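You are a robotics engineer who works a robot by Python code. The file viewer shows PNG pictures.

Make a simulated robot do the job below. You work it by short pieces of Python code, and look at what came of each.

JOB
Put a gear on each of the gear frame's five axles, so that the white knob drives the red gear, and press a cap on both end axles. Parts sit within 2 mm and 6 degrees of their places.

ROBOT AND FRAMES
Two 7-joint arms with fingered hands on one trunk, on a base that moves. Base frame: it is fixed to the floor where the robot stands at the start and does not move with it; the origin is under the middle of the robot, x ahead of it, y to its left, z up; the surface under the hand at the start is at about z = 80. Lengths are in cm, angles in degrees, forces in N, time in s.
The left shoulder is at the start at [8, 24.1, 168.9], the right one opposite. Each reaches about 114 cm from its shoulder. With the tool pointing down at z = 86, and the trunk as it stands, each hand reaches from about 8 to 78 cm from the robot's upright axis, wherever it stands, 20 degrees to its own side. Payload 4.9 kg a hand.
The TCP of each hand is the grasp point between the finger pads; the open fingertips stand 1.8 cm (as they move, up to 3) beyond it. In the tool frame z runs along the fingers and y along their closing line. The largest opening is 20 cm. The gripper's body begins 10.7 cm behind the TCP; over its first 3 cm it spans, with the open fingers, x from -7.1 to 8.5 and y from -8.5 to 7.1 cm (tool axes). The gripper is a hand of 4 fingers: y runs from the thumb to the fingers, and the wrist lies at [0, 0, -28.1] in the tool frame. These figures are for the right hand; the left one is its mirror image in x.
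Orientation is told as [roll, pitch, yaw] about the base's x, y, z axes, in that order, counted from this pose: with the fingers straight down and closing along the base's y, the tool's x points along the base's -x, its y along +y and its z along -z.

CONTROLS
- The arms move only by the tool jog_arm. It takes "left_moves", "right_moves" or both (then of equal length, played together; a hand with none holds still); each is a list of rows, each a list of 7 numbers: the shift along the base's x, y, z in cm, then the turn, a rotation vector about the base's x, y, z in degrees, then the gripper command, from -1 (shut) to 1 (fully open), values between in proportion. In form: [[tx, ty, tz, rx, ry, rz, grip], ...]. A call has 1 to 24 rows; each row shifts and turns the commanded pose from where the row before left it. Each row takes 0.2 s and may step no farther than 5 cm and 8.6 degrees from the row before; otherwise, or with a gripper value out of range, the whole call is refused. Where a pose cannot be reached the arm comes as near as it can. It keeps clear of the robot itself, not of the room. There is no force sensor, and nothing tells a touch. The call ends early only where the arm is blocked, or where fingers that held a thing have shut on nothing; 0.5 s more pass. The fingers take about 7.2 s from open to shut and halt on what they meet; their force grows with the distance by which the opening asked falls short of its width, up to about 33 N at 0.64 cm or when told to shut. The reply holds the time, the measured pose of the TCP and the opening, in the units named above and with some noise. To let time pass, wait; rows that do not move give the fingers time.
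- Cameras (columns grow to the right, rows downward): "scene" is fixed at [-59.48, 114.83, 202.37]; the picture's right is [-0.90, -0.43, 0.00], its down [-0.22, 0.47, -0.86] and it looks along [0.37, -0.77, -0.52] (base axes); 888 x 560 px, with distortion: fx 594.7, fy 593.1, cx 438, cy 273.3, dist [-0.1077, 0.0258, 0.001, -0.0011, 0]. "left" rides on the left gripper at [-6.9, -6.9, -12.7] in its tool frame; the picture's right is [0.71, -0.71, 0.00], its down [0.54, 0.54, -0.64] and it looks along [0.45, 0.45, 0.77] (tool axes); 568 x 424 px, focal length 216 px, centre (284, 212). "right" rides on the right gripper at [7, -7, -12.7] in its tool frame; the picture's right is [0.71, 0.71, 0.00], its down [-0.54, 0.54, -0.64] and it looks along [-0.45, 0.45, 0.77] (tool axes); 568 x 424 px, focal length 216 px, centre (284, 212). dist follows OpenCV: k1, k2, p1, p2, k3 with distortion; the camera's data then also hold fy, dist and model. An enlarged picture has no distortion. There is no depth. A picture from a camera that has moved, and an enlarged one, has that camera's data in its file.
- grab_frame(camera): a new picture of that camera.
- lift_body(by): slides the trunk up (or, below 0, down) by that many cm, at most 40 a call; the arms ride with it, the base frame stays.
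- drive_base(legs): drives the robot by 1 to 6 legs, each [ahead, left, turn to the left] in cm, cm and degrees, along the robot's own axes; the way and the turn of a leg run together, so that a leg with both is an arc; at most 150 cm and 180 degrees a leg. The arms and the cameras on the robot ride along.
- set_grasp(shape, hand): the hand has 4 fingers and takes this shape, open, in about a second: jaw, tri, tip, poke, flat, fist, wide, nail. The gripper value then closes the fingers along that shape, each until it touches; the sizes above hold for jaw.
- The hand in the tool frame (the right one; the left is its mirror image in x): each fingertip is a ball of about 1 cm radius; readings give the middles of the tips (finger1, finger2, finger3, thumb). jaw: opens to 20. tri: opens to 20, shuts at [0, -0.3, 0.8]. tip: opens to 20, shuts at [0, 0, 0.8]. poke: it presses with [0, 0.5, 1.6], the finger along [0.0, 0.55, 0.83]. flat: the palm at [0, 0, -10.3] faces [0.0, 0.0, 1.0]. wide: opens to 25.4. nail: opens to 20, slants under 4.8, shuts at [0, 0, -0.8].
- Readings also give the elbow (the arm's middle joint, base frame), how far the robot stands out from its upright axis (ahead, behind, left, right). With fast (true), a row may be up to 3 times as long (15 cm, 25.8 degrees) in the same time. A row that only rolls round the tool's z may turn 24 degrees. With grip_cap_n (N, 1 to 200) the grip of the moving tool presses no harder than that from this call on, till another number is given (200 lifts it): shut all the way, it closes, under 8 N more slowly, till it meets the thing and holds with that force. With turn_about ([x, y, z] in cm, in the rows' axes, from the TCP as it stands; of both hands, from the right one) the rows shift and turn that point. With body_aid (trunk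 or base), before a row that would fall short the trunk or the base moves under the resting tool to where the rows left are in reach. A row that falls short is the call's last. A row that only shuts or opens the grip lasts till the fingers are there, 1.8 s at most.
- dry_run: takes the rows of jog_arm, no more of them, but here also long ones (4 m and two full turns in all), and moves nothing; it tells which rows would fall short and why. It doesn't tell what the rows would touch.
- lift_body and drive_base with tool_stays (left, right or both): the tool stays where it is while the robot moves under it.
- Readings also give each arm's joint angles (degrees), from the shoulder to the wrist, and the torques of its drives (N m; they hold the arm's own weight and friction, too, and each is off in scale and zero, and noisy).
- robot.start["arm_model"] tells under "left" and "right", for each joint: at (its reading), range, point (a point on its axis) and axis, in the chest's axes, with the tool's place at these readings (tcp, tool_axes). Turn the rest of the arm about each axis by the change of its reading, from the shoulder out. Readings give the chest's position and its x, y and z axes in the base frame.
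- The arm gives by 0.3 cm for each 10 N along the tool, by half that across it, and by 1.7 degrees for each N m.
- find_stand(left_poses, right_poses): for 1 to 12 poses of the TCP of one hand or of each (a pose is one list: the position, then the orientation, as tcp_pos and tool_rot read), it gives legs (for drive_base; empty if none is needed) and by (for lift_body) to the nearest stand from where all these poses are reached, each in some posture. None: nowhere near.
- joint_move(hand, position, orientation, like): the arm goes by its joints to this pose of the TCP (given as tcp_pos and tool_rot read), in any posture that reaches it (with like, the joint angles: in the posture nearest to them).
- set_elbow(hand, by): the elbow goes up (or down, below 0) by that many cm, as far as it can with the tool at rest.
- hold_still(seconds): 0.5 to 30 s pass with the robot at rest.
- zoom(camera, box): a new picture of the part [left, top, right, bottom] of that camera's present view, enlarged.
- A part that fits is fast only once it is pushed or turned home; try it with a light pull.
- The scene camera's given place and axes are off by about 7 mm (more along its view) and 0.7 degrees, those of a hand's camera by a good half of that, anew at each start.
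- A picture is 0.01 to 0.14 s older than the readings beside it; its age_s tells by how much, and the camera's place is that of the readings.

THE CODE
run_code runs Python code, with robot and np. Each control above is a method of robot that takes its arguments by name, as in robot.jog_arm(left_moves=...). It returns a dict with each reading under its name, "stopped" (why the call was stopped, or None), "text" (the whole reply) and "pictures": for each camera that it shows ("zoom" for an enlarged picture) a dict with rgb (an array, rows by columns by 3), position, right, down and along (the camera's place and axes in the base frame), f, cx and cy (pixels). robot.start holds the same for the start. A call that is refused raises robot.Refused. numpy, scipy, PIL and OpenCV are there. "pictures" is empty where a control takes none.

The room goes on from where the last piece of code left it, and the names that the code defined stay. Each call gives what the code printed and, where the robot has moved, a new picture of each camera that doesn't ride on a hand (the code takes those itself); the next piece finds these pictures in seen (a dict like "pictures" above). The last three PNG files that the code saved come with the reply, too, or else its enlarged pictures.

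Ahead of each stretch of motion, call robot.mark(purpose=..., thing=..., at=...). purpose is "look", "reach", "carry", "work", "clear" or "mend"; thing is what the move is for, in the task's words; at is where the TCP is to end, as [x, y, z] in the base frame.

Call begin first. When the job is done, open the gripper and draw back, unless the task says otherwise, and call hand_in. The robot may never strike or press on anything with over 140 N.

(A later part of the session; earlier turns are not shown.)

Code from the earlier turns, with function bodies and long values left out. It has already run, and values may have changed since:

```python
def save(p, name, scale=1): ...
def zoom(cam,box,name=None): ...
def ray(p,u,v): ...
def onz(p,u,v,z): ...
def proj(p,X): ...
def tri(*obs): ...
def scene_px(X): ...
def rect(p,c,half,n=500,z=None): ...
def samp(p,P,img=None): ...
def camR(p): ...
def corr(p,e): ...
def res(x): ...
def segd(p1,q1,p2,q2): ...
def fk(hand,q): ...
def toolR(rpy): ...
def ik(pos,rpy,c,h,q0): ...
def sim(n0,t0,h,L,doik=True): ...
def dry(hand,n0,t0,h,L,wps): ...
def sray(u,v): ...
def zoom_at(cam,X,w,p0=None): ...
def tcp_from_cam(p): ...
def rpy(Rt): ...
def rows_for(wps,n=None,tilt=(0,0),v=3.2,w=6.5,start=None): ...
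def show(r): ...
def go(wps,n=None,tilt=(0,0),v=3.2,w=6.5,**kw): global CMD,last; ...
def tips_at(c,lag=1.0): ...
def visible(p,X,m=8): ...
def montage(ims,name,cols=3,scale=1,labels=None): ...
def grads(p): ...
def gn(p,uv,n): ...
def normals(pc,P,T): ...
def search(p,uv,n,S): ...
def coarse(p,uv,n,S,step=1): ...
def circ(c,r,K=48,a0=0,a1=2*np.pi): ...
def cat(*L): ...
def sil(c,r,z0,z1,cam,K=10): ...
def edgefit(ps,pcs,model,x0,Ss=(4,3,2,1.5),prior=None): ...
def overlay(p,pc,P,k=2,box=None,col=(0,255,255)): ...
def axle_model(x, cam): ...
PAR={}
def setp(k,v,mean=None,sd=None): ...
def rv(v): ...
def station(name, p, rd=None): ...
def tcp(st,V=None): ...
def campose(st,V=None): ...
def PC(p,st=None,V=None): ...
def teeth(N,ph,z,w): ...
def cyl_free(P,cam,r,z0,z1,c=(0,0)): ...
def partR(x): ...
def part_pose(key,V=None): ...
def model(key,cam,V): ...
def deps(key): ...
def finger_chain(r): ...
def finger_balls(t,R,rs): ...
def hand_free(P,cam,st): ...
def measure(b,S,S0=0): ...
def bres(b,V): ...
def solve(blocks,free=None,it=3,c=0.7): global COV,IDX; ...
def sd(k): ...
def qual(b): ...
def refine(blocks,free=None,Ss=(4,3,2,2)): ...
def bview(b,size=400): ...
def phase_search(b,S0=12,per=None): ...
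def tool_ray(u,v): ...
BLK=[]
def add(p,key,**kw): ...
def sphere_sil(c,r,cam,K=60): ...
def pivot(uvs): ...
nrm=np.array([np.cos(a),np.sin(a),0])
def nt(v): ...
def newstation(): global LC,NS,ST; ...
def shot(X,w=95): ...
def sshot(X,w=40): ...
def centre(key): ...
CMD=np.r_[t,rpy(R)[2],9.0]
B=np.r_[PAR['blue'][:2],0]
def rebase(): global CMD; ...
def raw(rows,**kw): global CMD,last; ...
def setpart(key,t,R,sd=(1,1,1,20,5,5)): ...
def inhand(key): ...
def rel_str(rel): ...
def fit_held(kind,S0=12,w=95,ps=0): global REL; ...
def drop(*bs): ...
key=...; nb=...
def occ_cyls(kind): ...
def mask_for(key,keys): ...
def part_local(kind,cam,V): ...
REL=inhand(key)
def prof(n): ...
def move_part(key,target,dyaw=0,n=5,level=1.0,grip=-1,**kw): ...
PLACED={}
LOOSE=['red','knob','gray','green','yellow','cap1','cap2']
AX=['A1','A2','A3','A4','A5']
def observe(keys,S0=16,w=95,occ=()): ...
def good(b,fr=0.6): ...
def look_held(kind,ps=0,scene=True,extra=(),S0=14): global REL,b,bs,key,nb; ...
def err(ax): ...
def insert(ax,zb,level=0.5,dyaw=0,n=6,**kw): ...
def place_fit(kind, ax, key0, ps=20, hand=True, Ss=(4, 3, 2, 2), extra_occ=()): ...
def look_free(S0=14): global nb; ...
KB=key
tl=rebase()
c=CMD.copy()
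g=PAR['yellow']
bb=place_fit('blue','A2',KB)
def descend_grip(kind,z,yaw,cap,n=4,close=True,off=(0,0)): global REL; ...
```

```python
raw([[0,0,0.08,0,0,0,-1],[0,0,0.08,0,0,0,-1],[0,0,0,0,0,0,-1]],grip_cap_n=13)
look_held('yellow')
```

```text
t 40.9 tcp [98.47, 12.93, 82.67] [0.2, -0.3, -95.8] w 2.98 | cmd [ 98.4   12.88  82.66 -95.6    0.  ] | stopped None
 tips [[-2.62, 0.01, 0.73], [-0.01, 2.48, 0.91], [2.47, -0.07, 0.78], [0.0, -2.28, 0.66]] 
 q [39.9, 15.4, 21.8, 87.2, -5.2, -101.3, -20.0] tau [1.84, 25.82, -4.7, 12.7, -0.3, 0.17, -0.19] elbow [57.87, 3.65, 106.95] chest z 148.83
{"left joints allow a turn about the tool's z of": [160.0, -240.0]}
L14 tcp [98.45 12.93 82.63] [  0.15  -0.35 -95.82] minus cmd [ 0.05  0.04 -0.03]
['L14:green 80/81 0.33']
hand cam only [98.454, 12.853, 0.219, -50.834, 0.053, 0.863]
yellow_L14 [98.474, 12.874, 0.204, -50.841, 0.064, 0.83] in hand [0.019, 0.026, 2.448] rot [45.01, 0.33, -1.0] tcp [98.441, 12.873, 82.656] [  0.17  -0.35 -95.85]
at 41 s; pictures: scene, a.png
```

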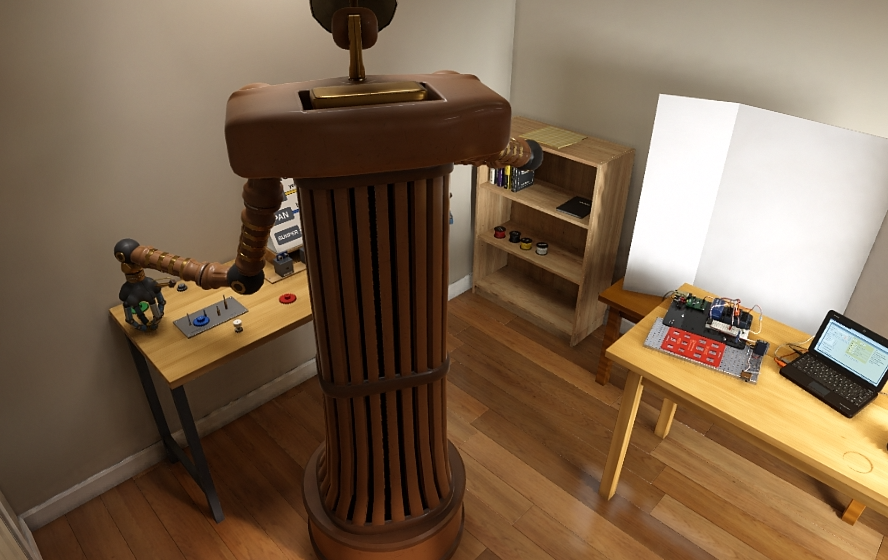

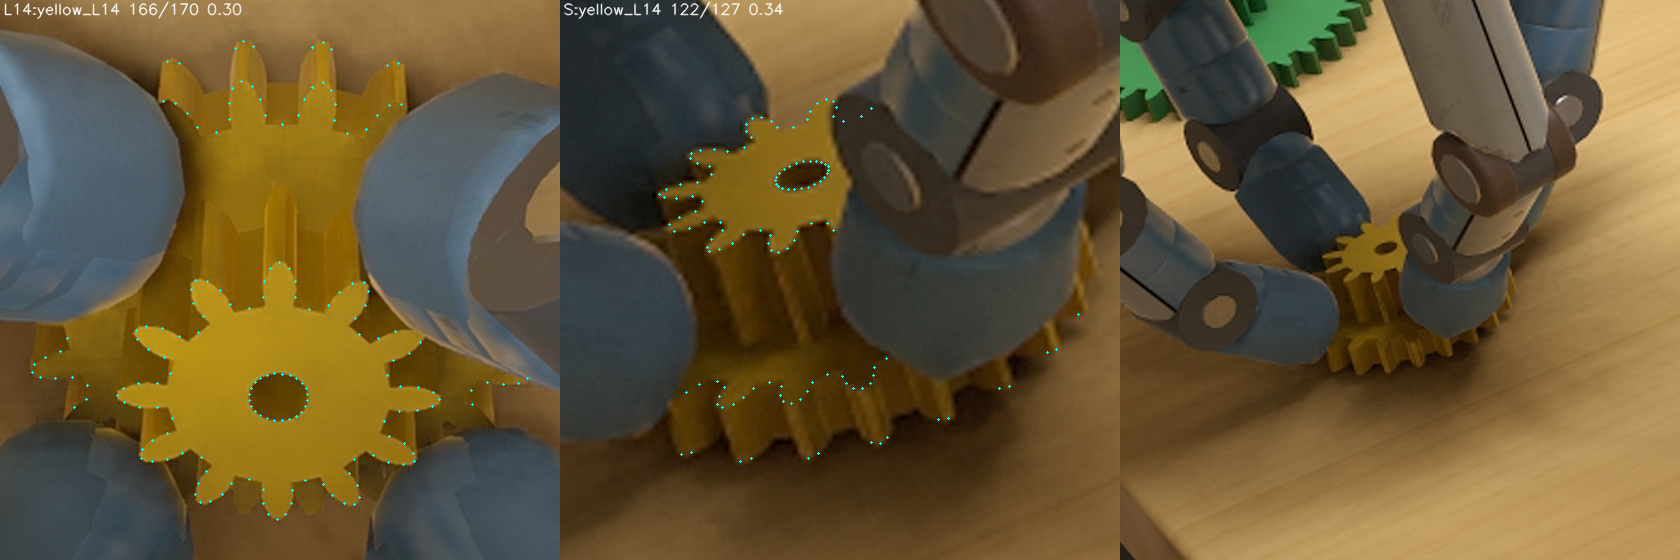

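```python
def mesh_turn(axP,phP,NP,axW,phW,NW,near=0):
    # turn of the gear on axW that sets its teeth into the gaps of the one on axP
    d=PAR[axW]-PAR[axP]; th=np.degrees(np.arctan2(d[1],d[0])); a=(th-phP)*NP/360; b=(th+180-phW)*NW/360; per=360/NW
    t=(a+b-0.5)*per; return near+((t-near+per/2)%per-per/2)
def carry_target(ax,zb,dyaw):
    t,R=tcp(ST); tg,_=part_pose(key); return np.r_[PAR[ax],zb]+rv([0,0,dyaw])@(t-tg)
dy=mesh_turn('A2',PAR[PLACED['blue']][3],12,'A3',PAR[key][3],22,-17); print(dy)
tl=rebase(); c=CMD.copy(); T=carry_target('A3',84.6,dy)
robot.mark(purpose='carry',thing='yellow gear',at=[*PAR['A3'],84.45])
wp=[[c[0]-.5,c[1]-.5,85.5,c[3]-1,0],[93,7.6,88.7,c[3]+dy*.4,0],[T[0]+1.2,T[1]+1.2,88.7,c[3]+dy*.92,0],[*T,c[3]+dy,0]]
go(wp,n=14,tilt=tl)
look_held('yellow',ps=10); err('A3')
bb=place_fit('blue','A2',PLACED['blue'],ps=0,extra_occ=[key])
print('mesh turn',mesh_turn('A2',PAR[PLACED['blue']][3],12,'A3',PAR[key][3],22)); save(LC,'l.png',1.5)
```

```text
-17.603072775904337
t 44.7 tcp [85.17, 0.12, 87.19] [0.0, 0.0, -113.3] w 2.92 | cmd [  85.26   -0.05   87.05 -113.45    0.  ] | stopped None
 tips [[-2.62, 0.01, 0.73], [-0.01, 2.48, 0.91], [2.47, -0.07, 0.78], [0.0, -2.28, 0.66]] 
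 q [28.5, -1.8, 14.0, 113.2, 0.5, -111.3, -17.7] tau [2.21, 17.59, -1.96, 12.26, -0.28, 0.26, -0.33] elbow [45.53, 4.25, 104.23] chest z 148.8
{"left joints allow a turn about the tool's z of": [150.0, -190.0]}
L15 tcp [85.17  0.18 87.1 ] [   0.03    0.09 -113.28] minus cmd [-0.09  0.23  0.05]
['L15:A4 93/94 0.30', 'L15:A5 93/94 0.25', 'L15:green 283/380 0.46', 'L15:cap1 60/60 0.13']
hand cam only [85.181, 0.146, 4.66, -68.211, 0.696, 0.805]
yellow_L15 [85.17, 0.141, 4.677, -68.202, 0.737, 0.804] in hand [-0.002, 0.005, 2.427] rot [45.09, 0.23, -1.07] tcp [85.163, 0.14, 87.108] [   0.04    0.13 -113.29]
off axle (cm) [-0.12, 0.197] bottom z 84.681 tilt [0.74 0.8 ]
blue_pL15 z 81.01 phase 63.3 tilt [-0.06  0.04] ['L15:blue_pL15 92/93 0.22', 'S:blue_pL15 273/286 0.38']
mesh turn -0.08341447622456322
at 45 s; pictures: scene, a.png, l.png
```

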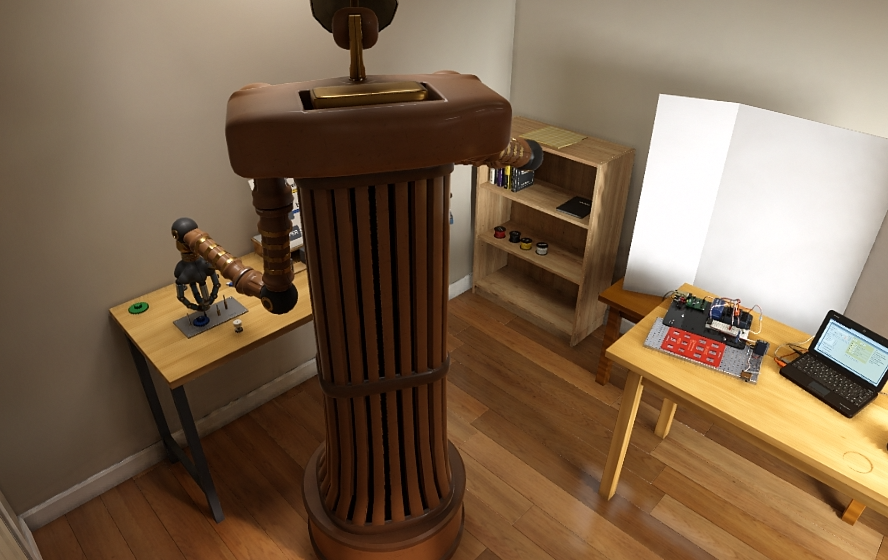

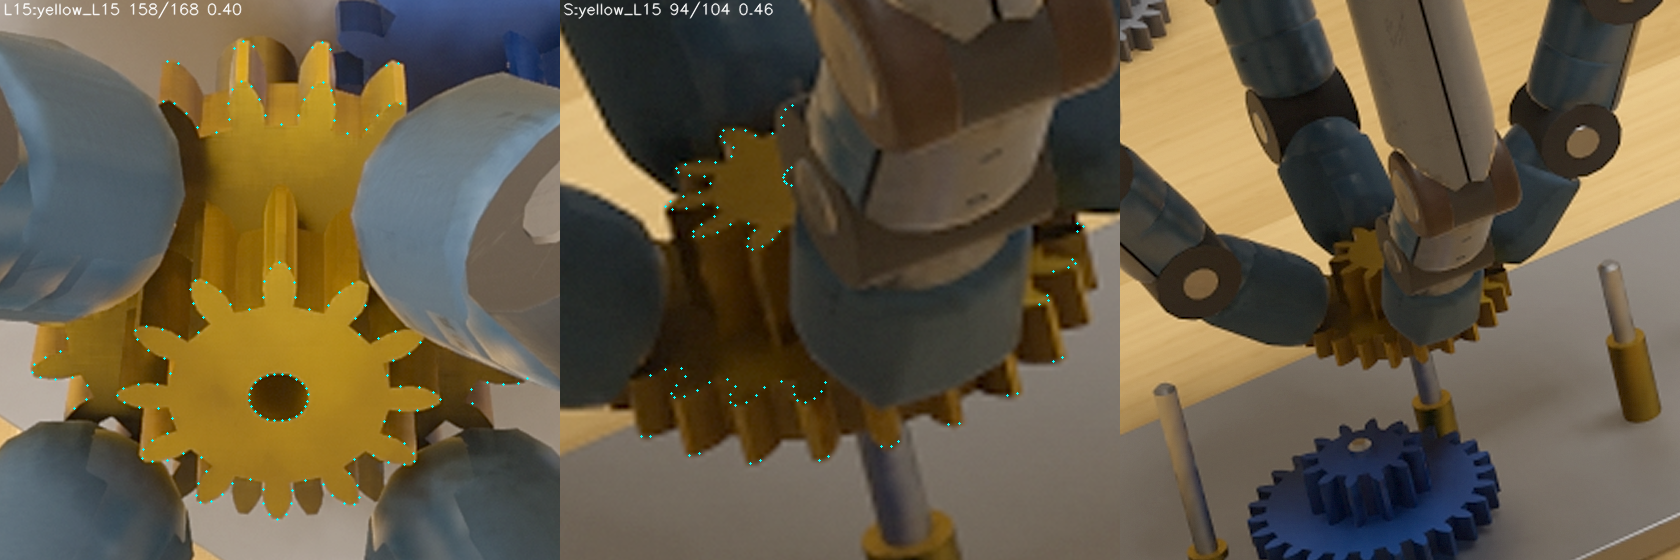

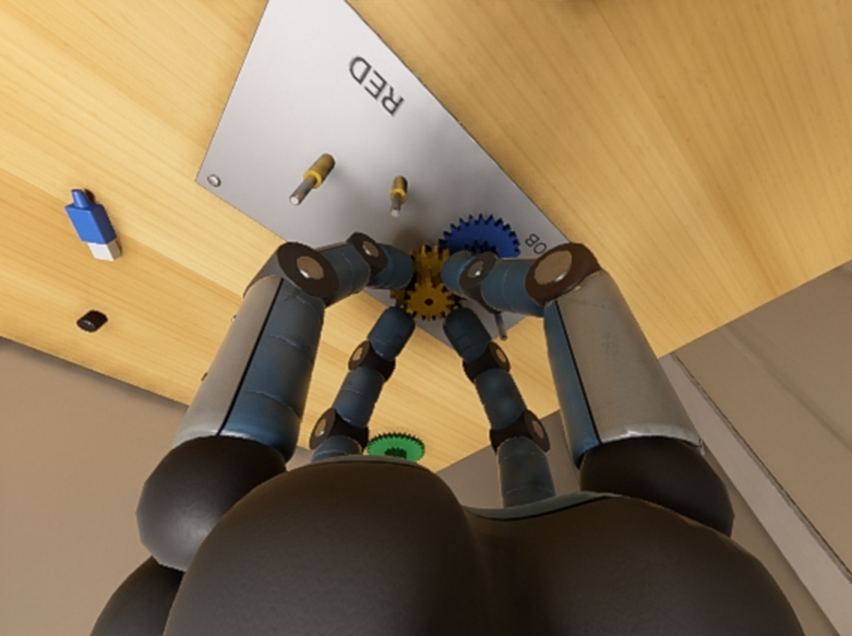

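```python
move_part(key,[*(PAR['A3']+0.15*(PAR[key][:2]-PAR['A3'])),84.25],n=3)
look_held('yellow'); err('A3')
```

```text
shift [0.068, -0.137, -0.432] turn [-0.74 -0.8   0.  ]
t 45.8 tcp [85.32, 0.03, 86.78] [1.0, -0.3, -113.4] w 2.92 | cmd [  85.32   -0.18   86.62 -113.45    0.  ] | stopped None
 tips [[-2.62, 0.01, 0.73], [-0.01, 2.48, 0.91], [2.47, -0.07, 0.78], [0.0, -2.28, 0.66]] 
 q [28.6, -2.2, 14.1, 113.1, 1.4, -109.9, -17.6] tau [2.16, 17.3, -3.15, 12.3, -0.26, 0.22, -0.2] elbow [44.74, 4.46, 103.93] chest z 148.81
{"left joints allow a turn about the tool's z of": [150.0, -190.0]}
L16 tcp [85.29  0.07 86.67] [   1.02   -0.35 -113.37] minus cmd [-0.04  0.25  0.06]
['L16:A4 94/94 0.30', 'L16:A5 93/94 0.23', 'L16:green 266/380 0.42', 'L16:cap1 60/60 0.13']
hand cam only [85.345, -0.007, 4.251, -68.251, -0.172, 0.064]
yellow_L16 [85.352, -0.003, 4.249, -68.272, -0.148, -0.011] in hand [0.005, 0.021, 2.446] rot [45.03, 0.2, -0.97] tcp [85.296, 0.031, 86.697] [   1.04   -0.33 -113.31]
off axle (cm) [0.06, 0.051] bottom z 84.252 tilt [-0.15 -0.01]
at 46 s; pictures: scene, a.png
```

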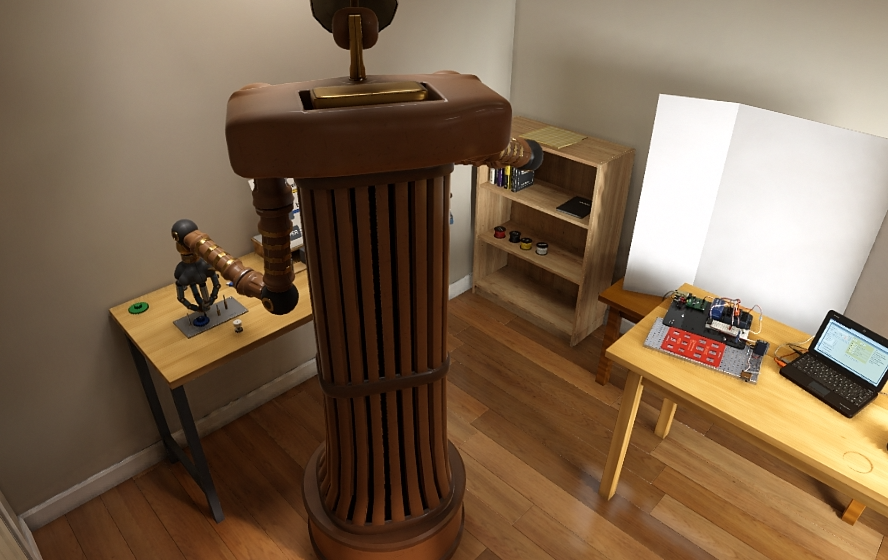

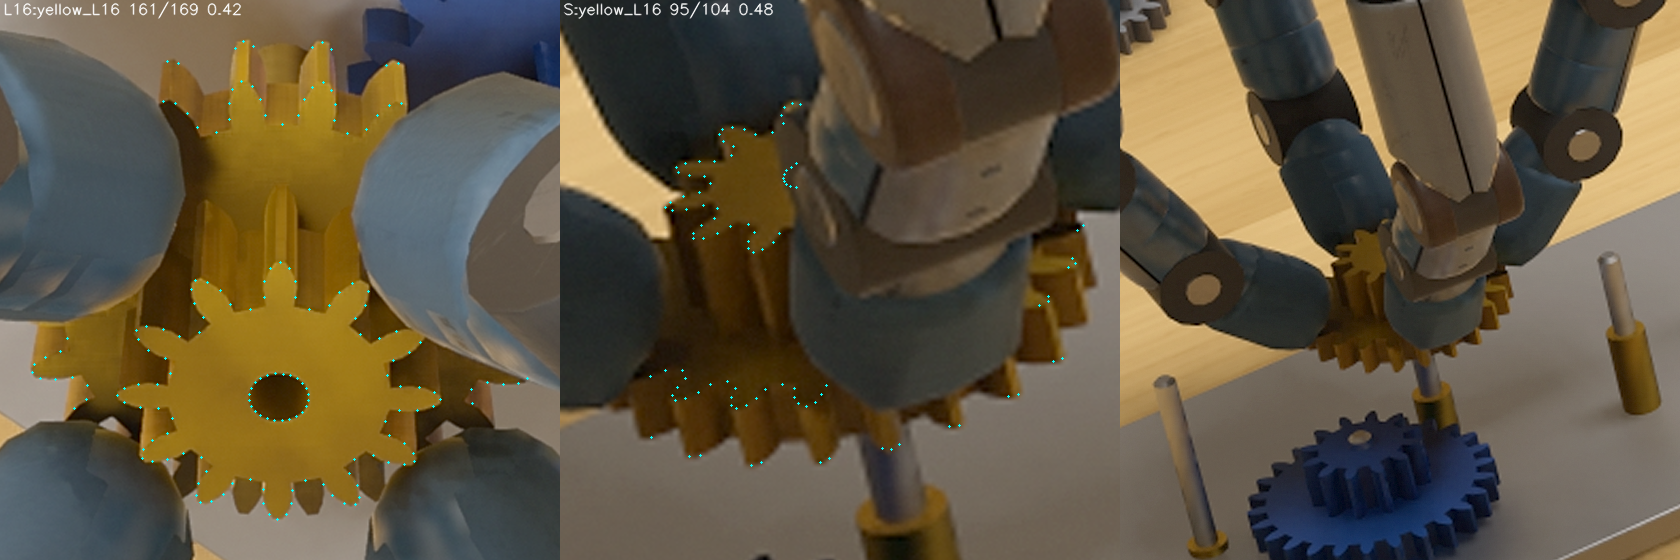

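```python
insert('A3',83.15,level=0,n=6)
look_held('yellow',S0=20); err('A3')
print('mesh turn',mesh_turn('A2',PAR[PLACED['blue']][3],12,'A3',PAR[key][3],22))
```

```text
shift [-0.06, -0.051, -1.102] turn [0. 0. 0.]
t 47.3 tcp [85.27, -0.13, 85.54] [1.0, -0.3, -113.4] w 2.92 | cmd [  85.26   -0.23   85.52 -113.45    0.  ] | stopped None
 tips [[-2.62, 0.01, 0.73], [-0.01, 2.48, 0.91], [2.62, -0.04, 0.82], [0.01, -2.34, 0.83]] 
 q [28.5, -2.7, 14.0, 111.9, 1.5, -108.3, -17.4] tau [0.77, 16.15, -2.49, 12.54, -0.07, 0.25, -0.18] elbow [44.51, 4.38, 103.93] chest z 148.81
{"left joints allow a turn about the tool's z of": [150.0, -190.0]}
L17 tcp [85.26 -0.02 85.51] [   1.02   -0.32 -113.36] minus cmd [-0.    0.21 -0.  ]
['L17:A1 24/38 0.38', 'L17:A4 93/94 0.34', 'L17:A5 93/94 0.23', 'L17:cap1 60/60 0.14']
hand cam only [85.28, -0.07, 3.128, -68.29, -0.27, -0.047]
yellow_L17 [85.29, -0.071, 3.115, -68.316, -0.289, -0.11] in hand [0.007, 0.015, 2.45] rot [45.0, 0.1, -0.82] tcp [85.238, -0.041, 85.567] [   1.04   -0.33 -113.32]
off axle (cm) [-0.004, -0.016] bottom z 83.118 tilt [-0.29 -0.11]
mesh turn -0.15059346479296387
at 47 s; pictures: scene, a.png
```

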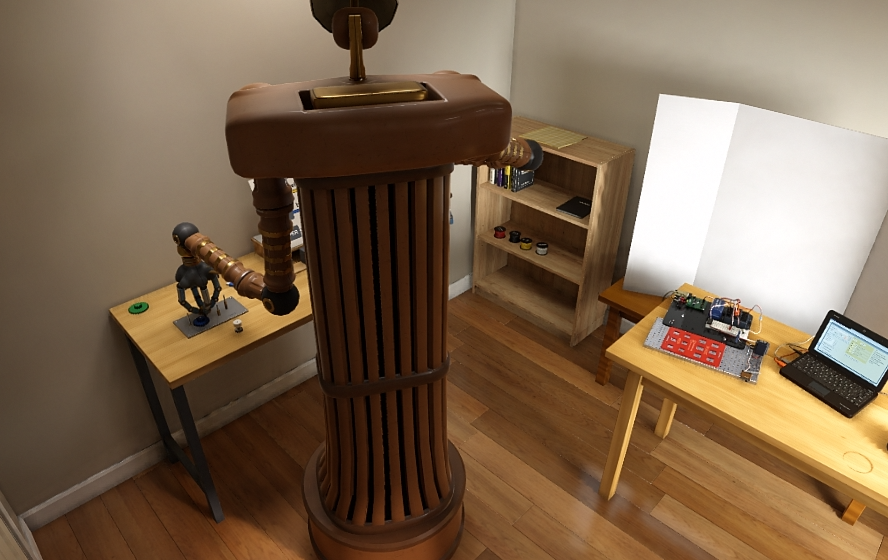

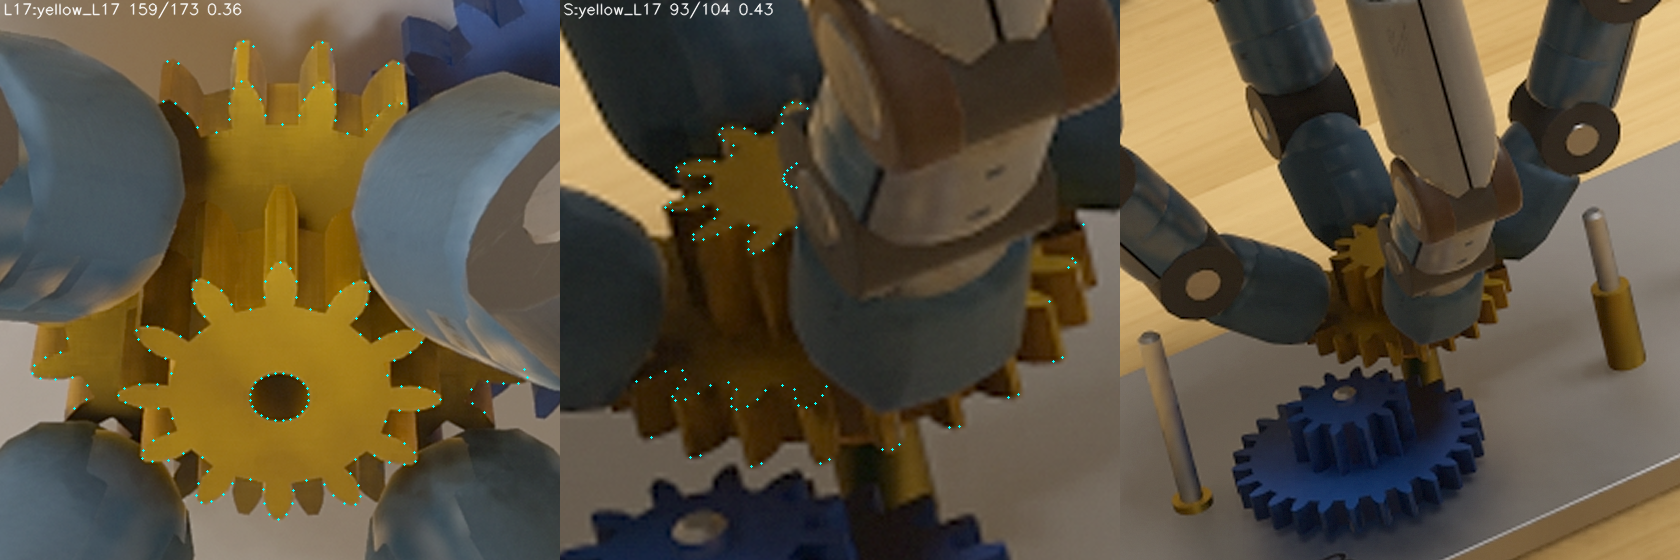

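```python
insert('A3',81.98,level=0,n=5)
look_held('yellow',S0=20); err('A3')
```

```text
shift [0.004, 0.016, -1.138] turn [0. 0. 0.]
t 48.6 tcp [85.24, -0.02, 84.54] [1.2, -0.3, -113.4] w 2.92 | cmd [  85.27   -0.22   84.38 -113.45    0.  ] | stopped None
 tips [[-2.62, 0.01, 0.73], [-0.01, 2.48, 0.91], [2.62, -0.04, 0.82], [0.01, -2.34, 0.83]] 
 q [28.4, -3.0, 14.0, 110.7, 1.6, -106.7, -17.3] tau [1.33, 15.85, -3.25, 12.15, 0.0, 0.35, -0.35] elbow [44.23, 4.63, 104.11] chest z 148.81
{"left joints allow a turn about the tool's z of": [150.0, -190.0]}
L18 tcp [85.2  -0.01 84.45] [   1.14   -0.29 -113.33] minus cmd [-0.07  0.2   0.07]
['L18:A1 54/56 0.29', 'L18:A4 92/94 0.35', 'L18:A5 93/94 0.25', 'L18:cap1 60/60 0.14']
hand cam only [85.291, -0.069, 2.009, -68.244, -0.189, -0.173]
yellow_L18 [85.295, -0.067, 2.009, -68.24, -0.17, -0.205] in hand [0.011, 0.016, 2.445] rot [45.08, 0.23, -0.82] tcp [85.24, -0.04, 84.455] [   1.07   -0.3  -113.33]
off axle (cm) [-0.001, -0.013] bottom z 82.011 tilt [-0.17 -0.21]
at 49 s; pictures: scene, a.png
```

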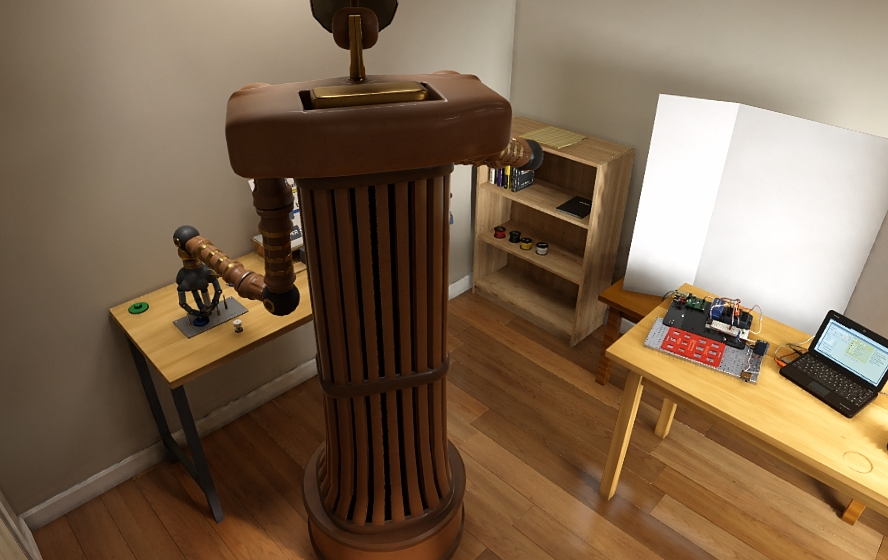

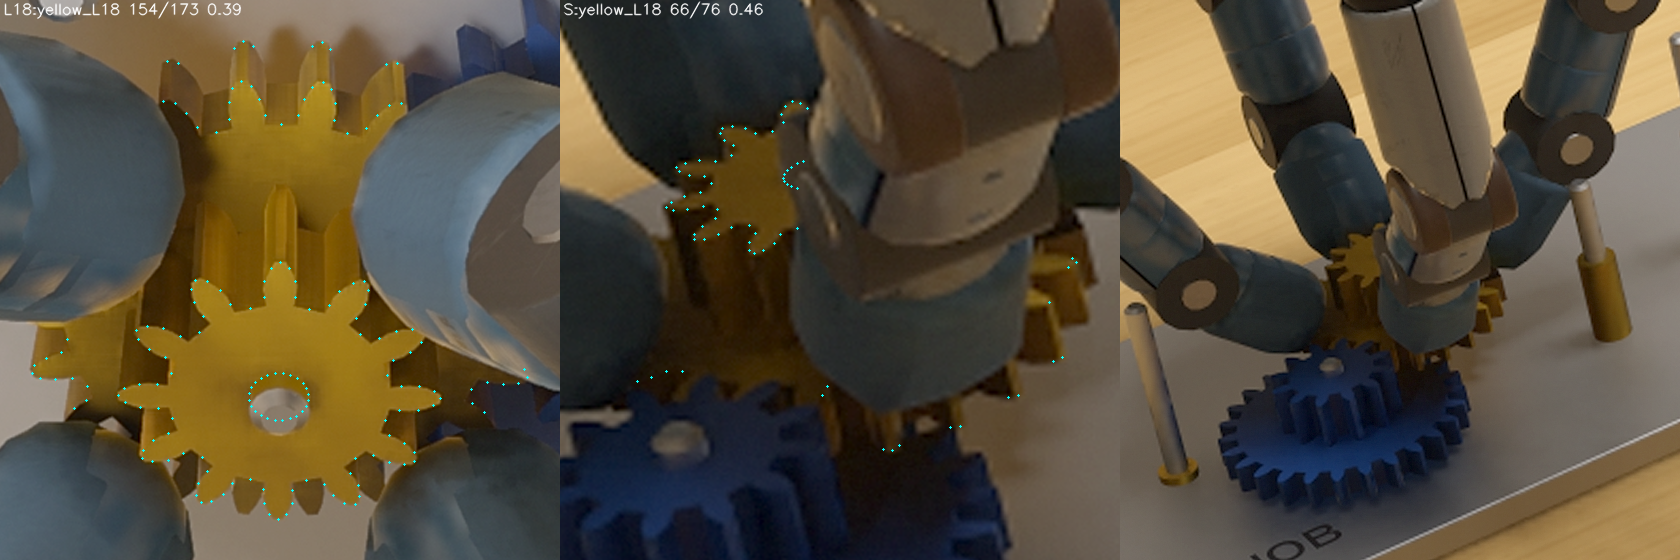

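```python
KY=key; g=PAR['green']
for pg in (-130.6,-160.6): print(pg,pg+mesh_turn('A3',PAR[KY][3],12,'A4',g[3],34,-121-pg))
print('wall',(B@nrm+8.9)-np.r_[g[:2],0]@nrm)
tl=rebase(); c=CMD.copy()
robot.mark(purpose='clear',thing='yellow gear',at=[c[0],c[1],88.3])
raw([[0,0,0,0,0,0,-0.65]])
robot.mark(purpose='reach',thing='green gear',at=[g[0],g[1],82.5])
go([[c[0],c[1],87.2,c[3],3.5],[c[0]+3,c[1]+.7,88.5,c[3]-4,3.5],[g[0]-5,g[1]-1.2,87.6,-155,3.5],[g[0],g[1],84.7,-160.6,3.5]],n=17,tilt=tl)
PLACED['yellow']=KY; look_free(20); print(PAR['green'])
bb=place_fit('yellow','A3',KY)+place_fit('blue','A2',PLACED['blue'])
montage([bview(x,500) for x in nb+bb],'a.png',3)
```

```text
-130.6 -121.41131491276812
-160.6 -119.64660903041518
wall 8.174992712029194
t 49.5 tcp [85.21, -0.03, 84.5] [1.2, -0.3, -113.4] w 3.47 | cmd [  85.24   -0.04   84.45 -113.33    3.5 ] | stopped None
 tips [[-2.69, 0.04, 0.83], [0.02, 2.82, 0.8], [2.7, 0.05, 0.73], [0.01, -2.71, 0.76]] 
 q [28.4, -3.1, 14.0, 110.7, 1.6, -106.7, -17.3] tau [1.7, 16.33, -2.54, 12.53, -0.37, 0.31, -0.27] elbow [44.23, 4.63, 104.11] chest z 148.8
{"left joints allow a turn about the tool's z of": [150.0, -190.0]}
t 53.9 tcp [112.13, 6.49, 84.74] [-0.1, 0.1, -160.5] w 3.47 | cmd [ 112.04    6.74   84.7  -160.6     3.5 ] | stopped None
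 tips [[-2.69, 0.04, 0.83], [0.02, 2.82, 0.8], [2.7, 0.05, 0.73], [0.01, -2.71, 0.76]] 
 q [45.1, 33.3, 8.8, 61.9, -4.9, -94.6, -75.5] tau [1.73, 34.88, -4.38, 12.02, -0.51, 0.26, -0.11] elbow [70.35, 3.44, 113.64] chest z 148.78
{"left joints allow a turn about the tool's z of": [110.0, -270.0]}
L19 tcp [112.08   6.64  84.71] [  -0.14    0.11 -160.54] minus cmd [ 0.05 -0.11  0.01]
['L19:gray 230/230 0.26', 'L19:green 189/239 0.31']
tcp [112.095, 6.663, 84.671] [  -0.15    0.12 -160.51]
[112.02   6.74  -0.    64.38   0.     0.  ]
yellow_pL19 z 82.01 phase -68.3 tilt [ 0.04 -0.01] ['S:yellow_pL19 217/218 0.30']
blue_pL19 z 81.0 phase 63.1 tilt [-0.17  0.04] ['S:blue_pL19 263/266 0.38']
at 54 s; pictures: scene, a.png
```

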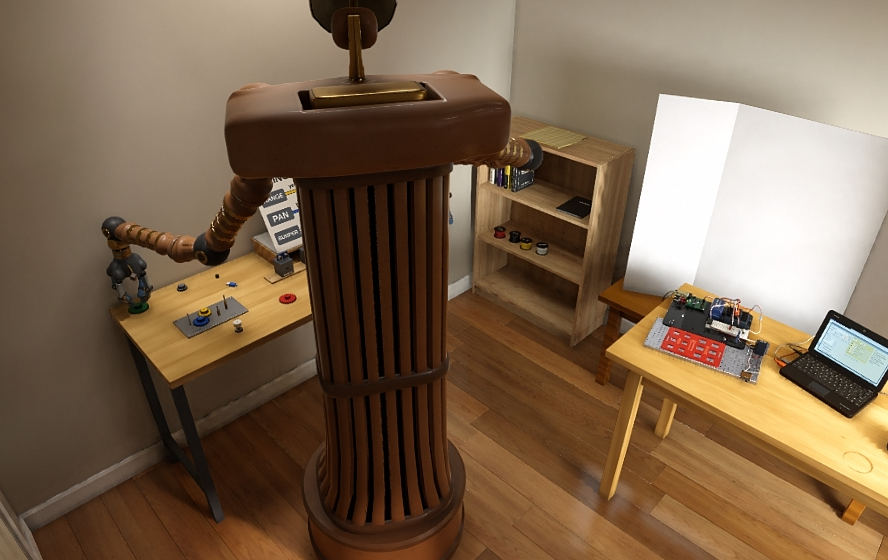

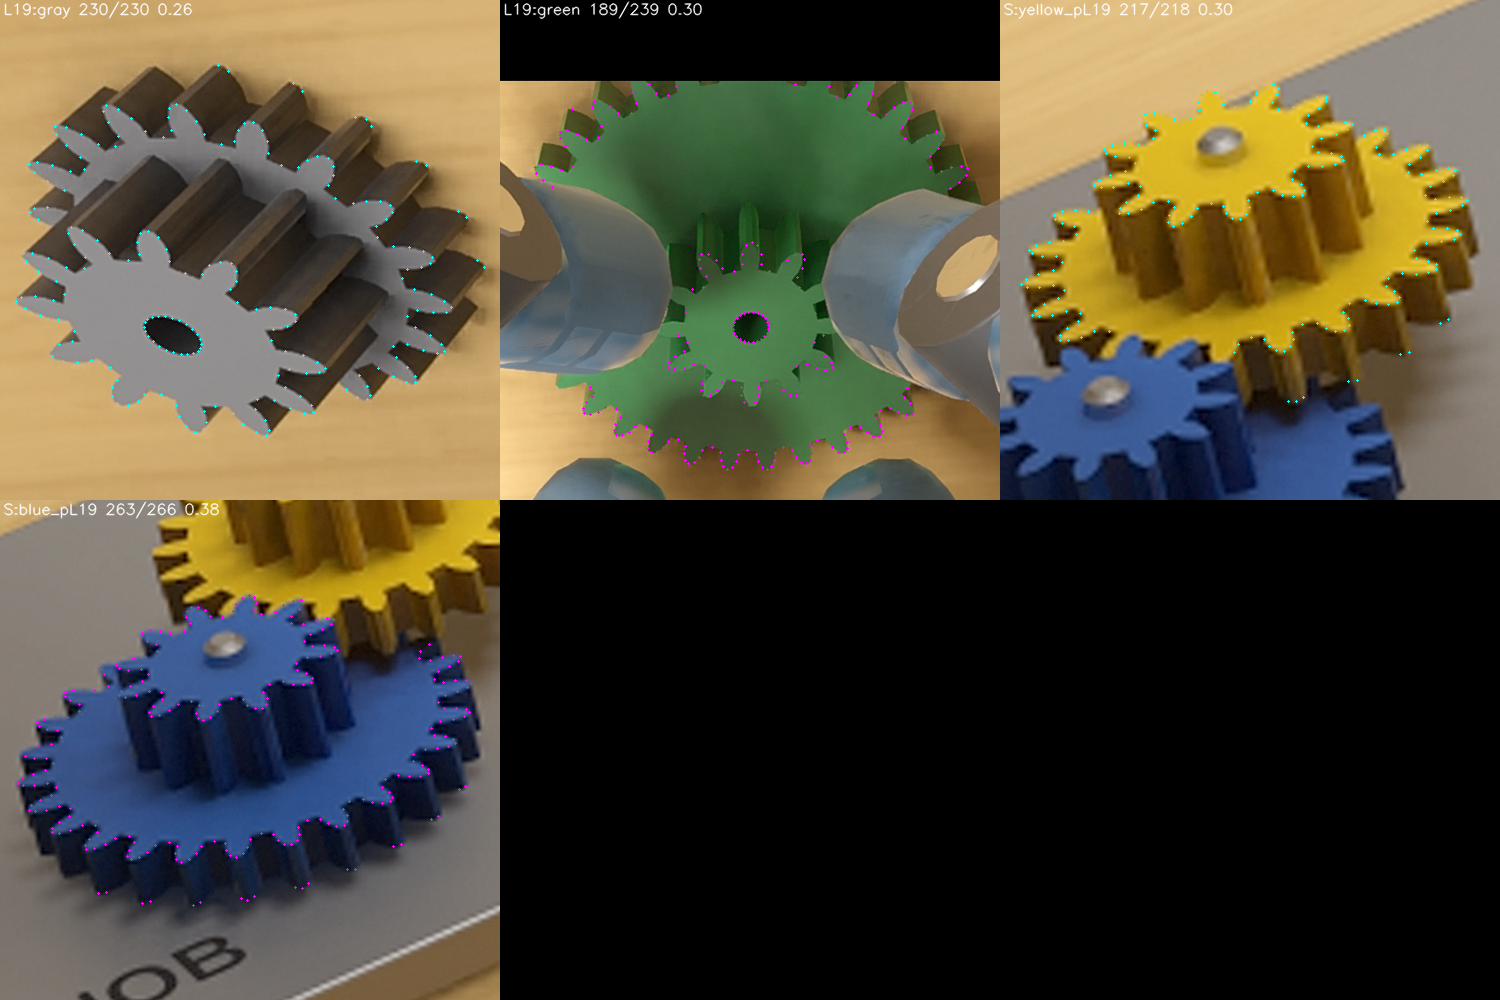

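```python
robot.mark(purpose='reach',thing='green gear',at=[*PAR['green'][:2],82.5])
descend_grip('green',82.44,-160.6,9)
look_held('green',ps=30)
```

```text
t 56.2 tcp [111.89, 6.79, 82.63] [0.2, -0.2, -160.4] w 2.19 | cmd [ 112.02    6.74   82.44 -160.6     0.  ] | stopped None
 tips [[-2.0, 0.01, 0.81], [-0.01, 1.98, 0.87], [1.97, -0.01, 0.73], [0.04, -2.02, 0.84]] 
 q [45.5, 33.5, 9.0, 58.6, -4.6, -91.7, -75.8] tau [2.14, 33.72, -3.66, 11.76, -0.06, 0.45, -0.28] elbow [70.63, 3.37, 113.84] chest z 148.78
{"left joints allow a turn about the tool's z of": [110.0, -270.0]}
L20 tcp [111.95   6.8   82.63] [   0.21   -0.2  -160.44] minus cmd [-0.08  0.06  0.19]
['L20:gray 229/230 0.29']
hand cam only [112.036, 6.713, 0.0, 63.34, -0.09, 0.104]
green_L20 [112.03, 6.725, 0.015, 63.35, 0.003, 0.112] in hand [0.039, 0.07, 2.582] rot [-136.2, 0.07, -0.22] tcp [111.974, 6.789, 82.599] [   0.18   -0.18 -160.45]
at 56 s; pictures: scene, a.png
```

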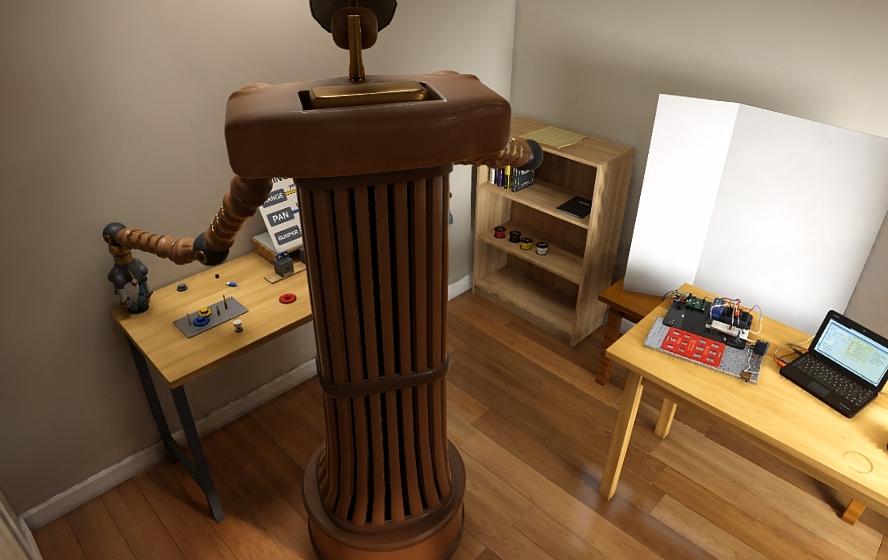

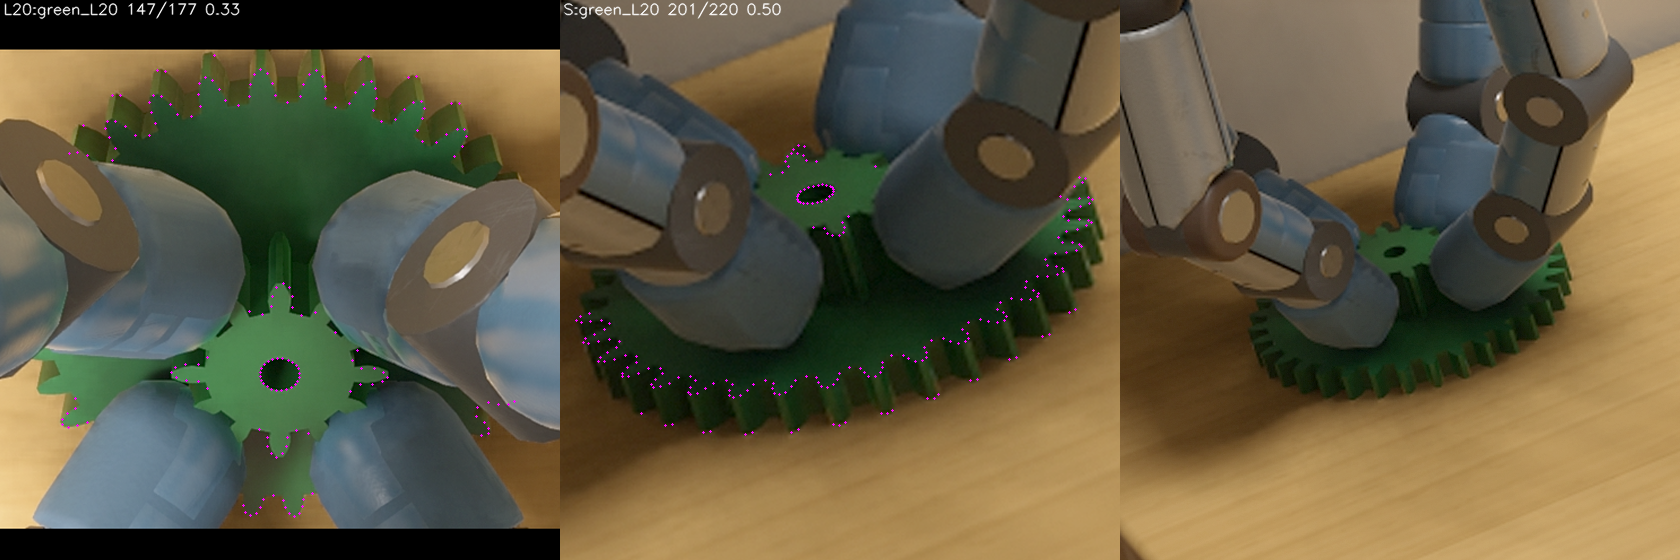

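```python
dy=mesh_turn('A3',PAR[PLACED['yellow']][3],12,'A4',PAR[key][3],34,38); print(dy)
tl=rebase(); c=CMD.copy(); T=carry_target('A4',85.9,dy)+[0,0.3,0]
robot.mark(purpose='carry',thing='green gear',at=[*PAR['A4'],85.6])
wp=[[c[0]-.6,c[1]-.1,85,c[3]+.5,0],[101,4.2,88.5,c[3]+dy*.35,0],[T[0]+4,T[1]+2,88.8,c[3]+dy*.9,0],[*T,c[3]+dy,0]]
go(wp,n=17,tilt=tl)
look_held('green',ps=10,S0=18); err('A4')
bb=place_fit('yellow','A3',PLACED['yellow'],ps=0,extra_occ=[key])
print('mesh turn',mesh_turn('A3',PAR[PLACED['yellow']][3],12,'A4',PAR[key][3],34)); save(LC,'l.png',1.5)
```

```text
41.84142489050744
t 60.9 tcp [81.65, -2.68, 88.39] [-0.1, -0.1, -118.9] w 2.17 | cmd [  81.7    -2.74   88.48 -118.61    0.  ] | stopped None
 tips [[-2.03, 0.09, 0.8], [-0.01, 1.98, 0.87], [1.97, -0.01, 0.73], [0.04, -2.02, 0.84]] 
 q [28.6, -5.1, 9.0, 118.4, 1.0, -113.4, -18.2] tau [2.0, 15.09, -2.69, 11.78, -0.27, 0.25, -0.26] elbow [42.5, 4.9, 104.12] chest z 148.84
{"left joints allow a turn about the tool's z of": [150.0, -190.0]}
L21 tcp [81.67 -2.71 88.29] [  -0.14   -0.07 -118.92] minus cmd [-0.03  0.02 -0.19]
['L21:A1 54/56 0.26', 'L21:knob 98/99 0.21', 'L21:cap1 60/60 0.16']
hand cam only [81.75, -2.741, 5.678, 104.828, 0.328, 0.755]
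green_L21 [81.744, -2.741, 5.688, 104.835, 0.364, 0.771] in hand [0.035, 0.084, 2.611] rot [-136.22, 0.0, -0.71] tcp [81.661, -2.733, 88.301] [  -0.14   -0.05 -118.94]
off axle (cm) [-0.037, 0.303] bottom z 85.69 tilt [0.36 0.77]
yellow_pL21 z 82.01 phase -68.2 tilt [0.07 0.02] ['S:yellow_pL21 179/193 0.39']
mesh turn 0.5236138234224059
at 61 s; pictures: scene, a.png, l.png
```

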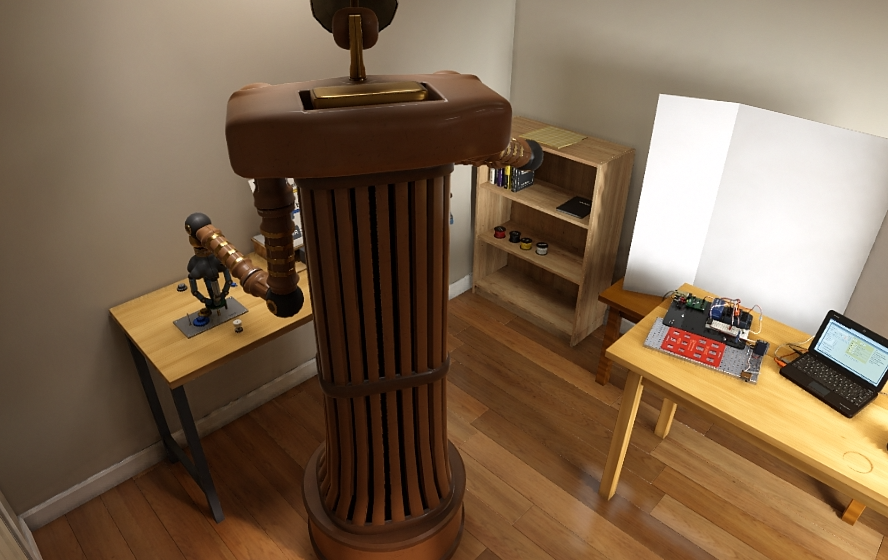

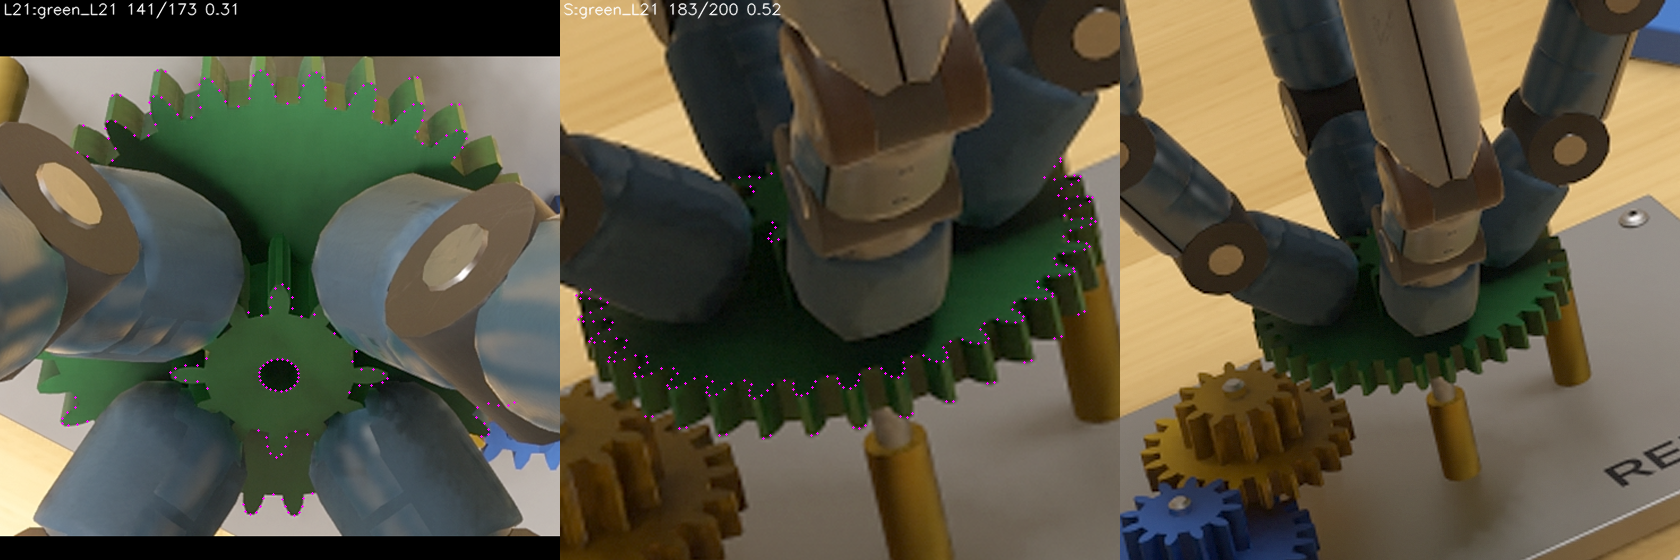

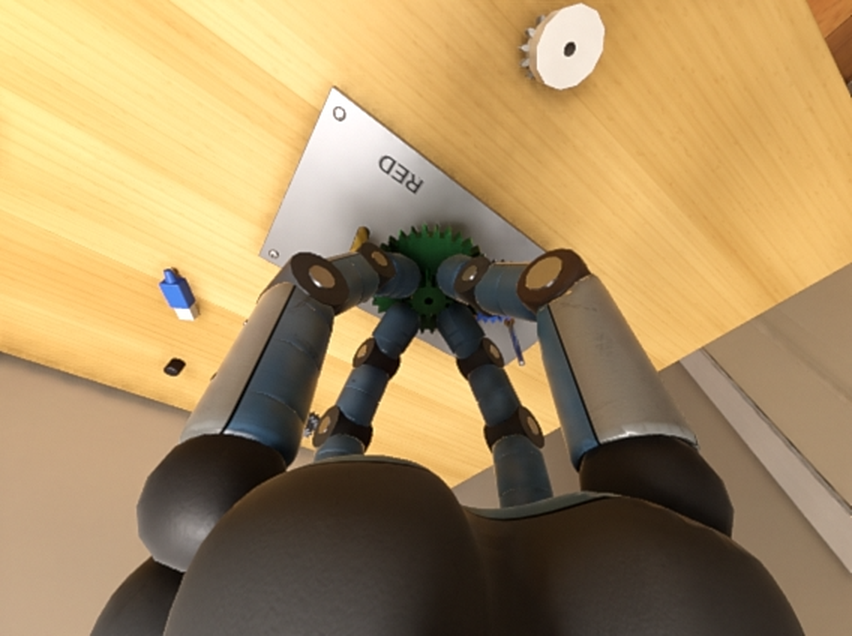

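```python
move_part(key,[*PAR['A4'],85.27],dyaw=0.45,n=3)
look_held('green'); err('A4'); print('mesh turn',mesh_turn('A3',PAR[PLACED['yellow']][3],12,'A4',PAR[key][3],34))
```

```text
shift [0.002, -0.288, -0.421] turn [-0.36 -0.77  0.45]
t 61.9 tcp [81.59, -3.09, 87.88] [0.5, 0.0, -118.4] w 2.17 | cmd [  81.7    -3.02   88.06 -118.16    0.  ] | stopped None
 tips [[-2.03, 0.09, 0.8], [-0.01, 1.98, 0.87], [1.97, -0.01, 0.73], [0.04, -2.02, 0.84]] 
 q [28.4, -5.7, 8.8, 118.4, 1.1, -112.1, -17.2] tau [1.8, 14.49, -2.78, 12.4, -0.31, 0.38, -0.27] elbow [42.21, 4.88, 103.83] chest z 148.84
{"left joints allow a turn about the tool's z of": [150.0, -190.0]}
L22 tcp [81.53 -3.02 87.88] [   0.48    0.06 -118.4 ] minus cmd [-0.17  0.   -0.18]
['L22:A1 52/54 0.26', 'L22:knob 99/100 0.27', 'L22:cap1 60/60 0.15']
hand cam only [81.729, -3.011, 5.303, 105.368, 0.172, 0.122]
green_L22 [81.728, -3.007, 5.299, 105.371, 0.186, 0.095] in hand [0.047, 0.09, 2.62] rot [-136.23, 0.01, -0.67] tcp [81.604, -2.999, 87.92] [   0.49    0.11 -118.4 ]
off axle (cm) [-0.052, 0.036] bottom z 85.301 tilt [0.19 0.1 ]
mesh turn -0.1821863992485957
at 62 s; pictures: scene, a.png
```

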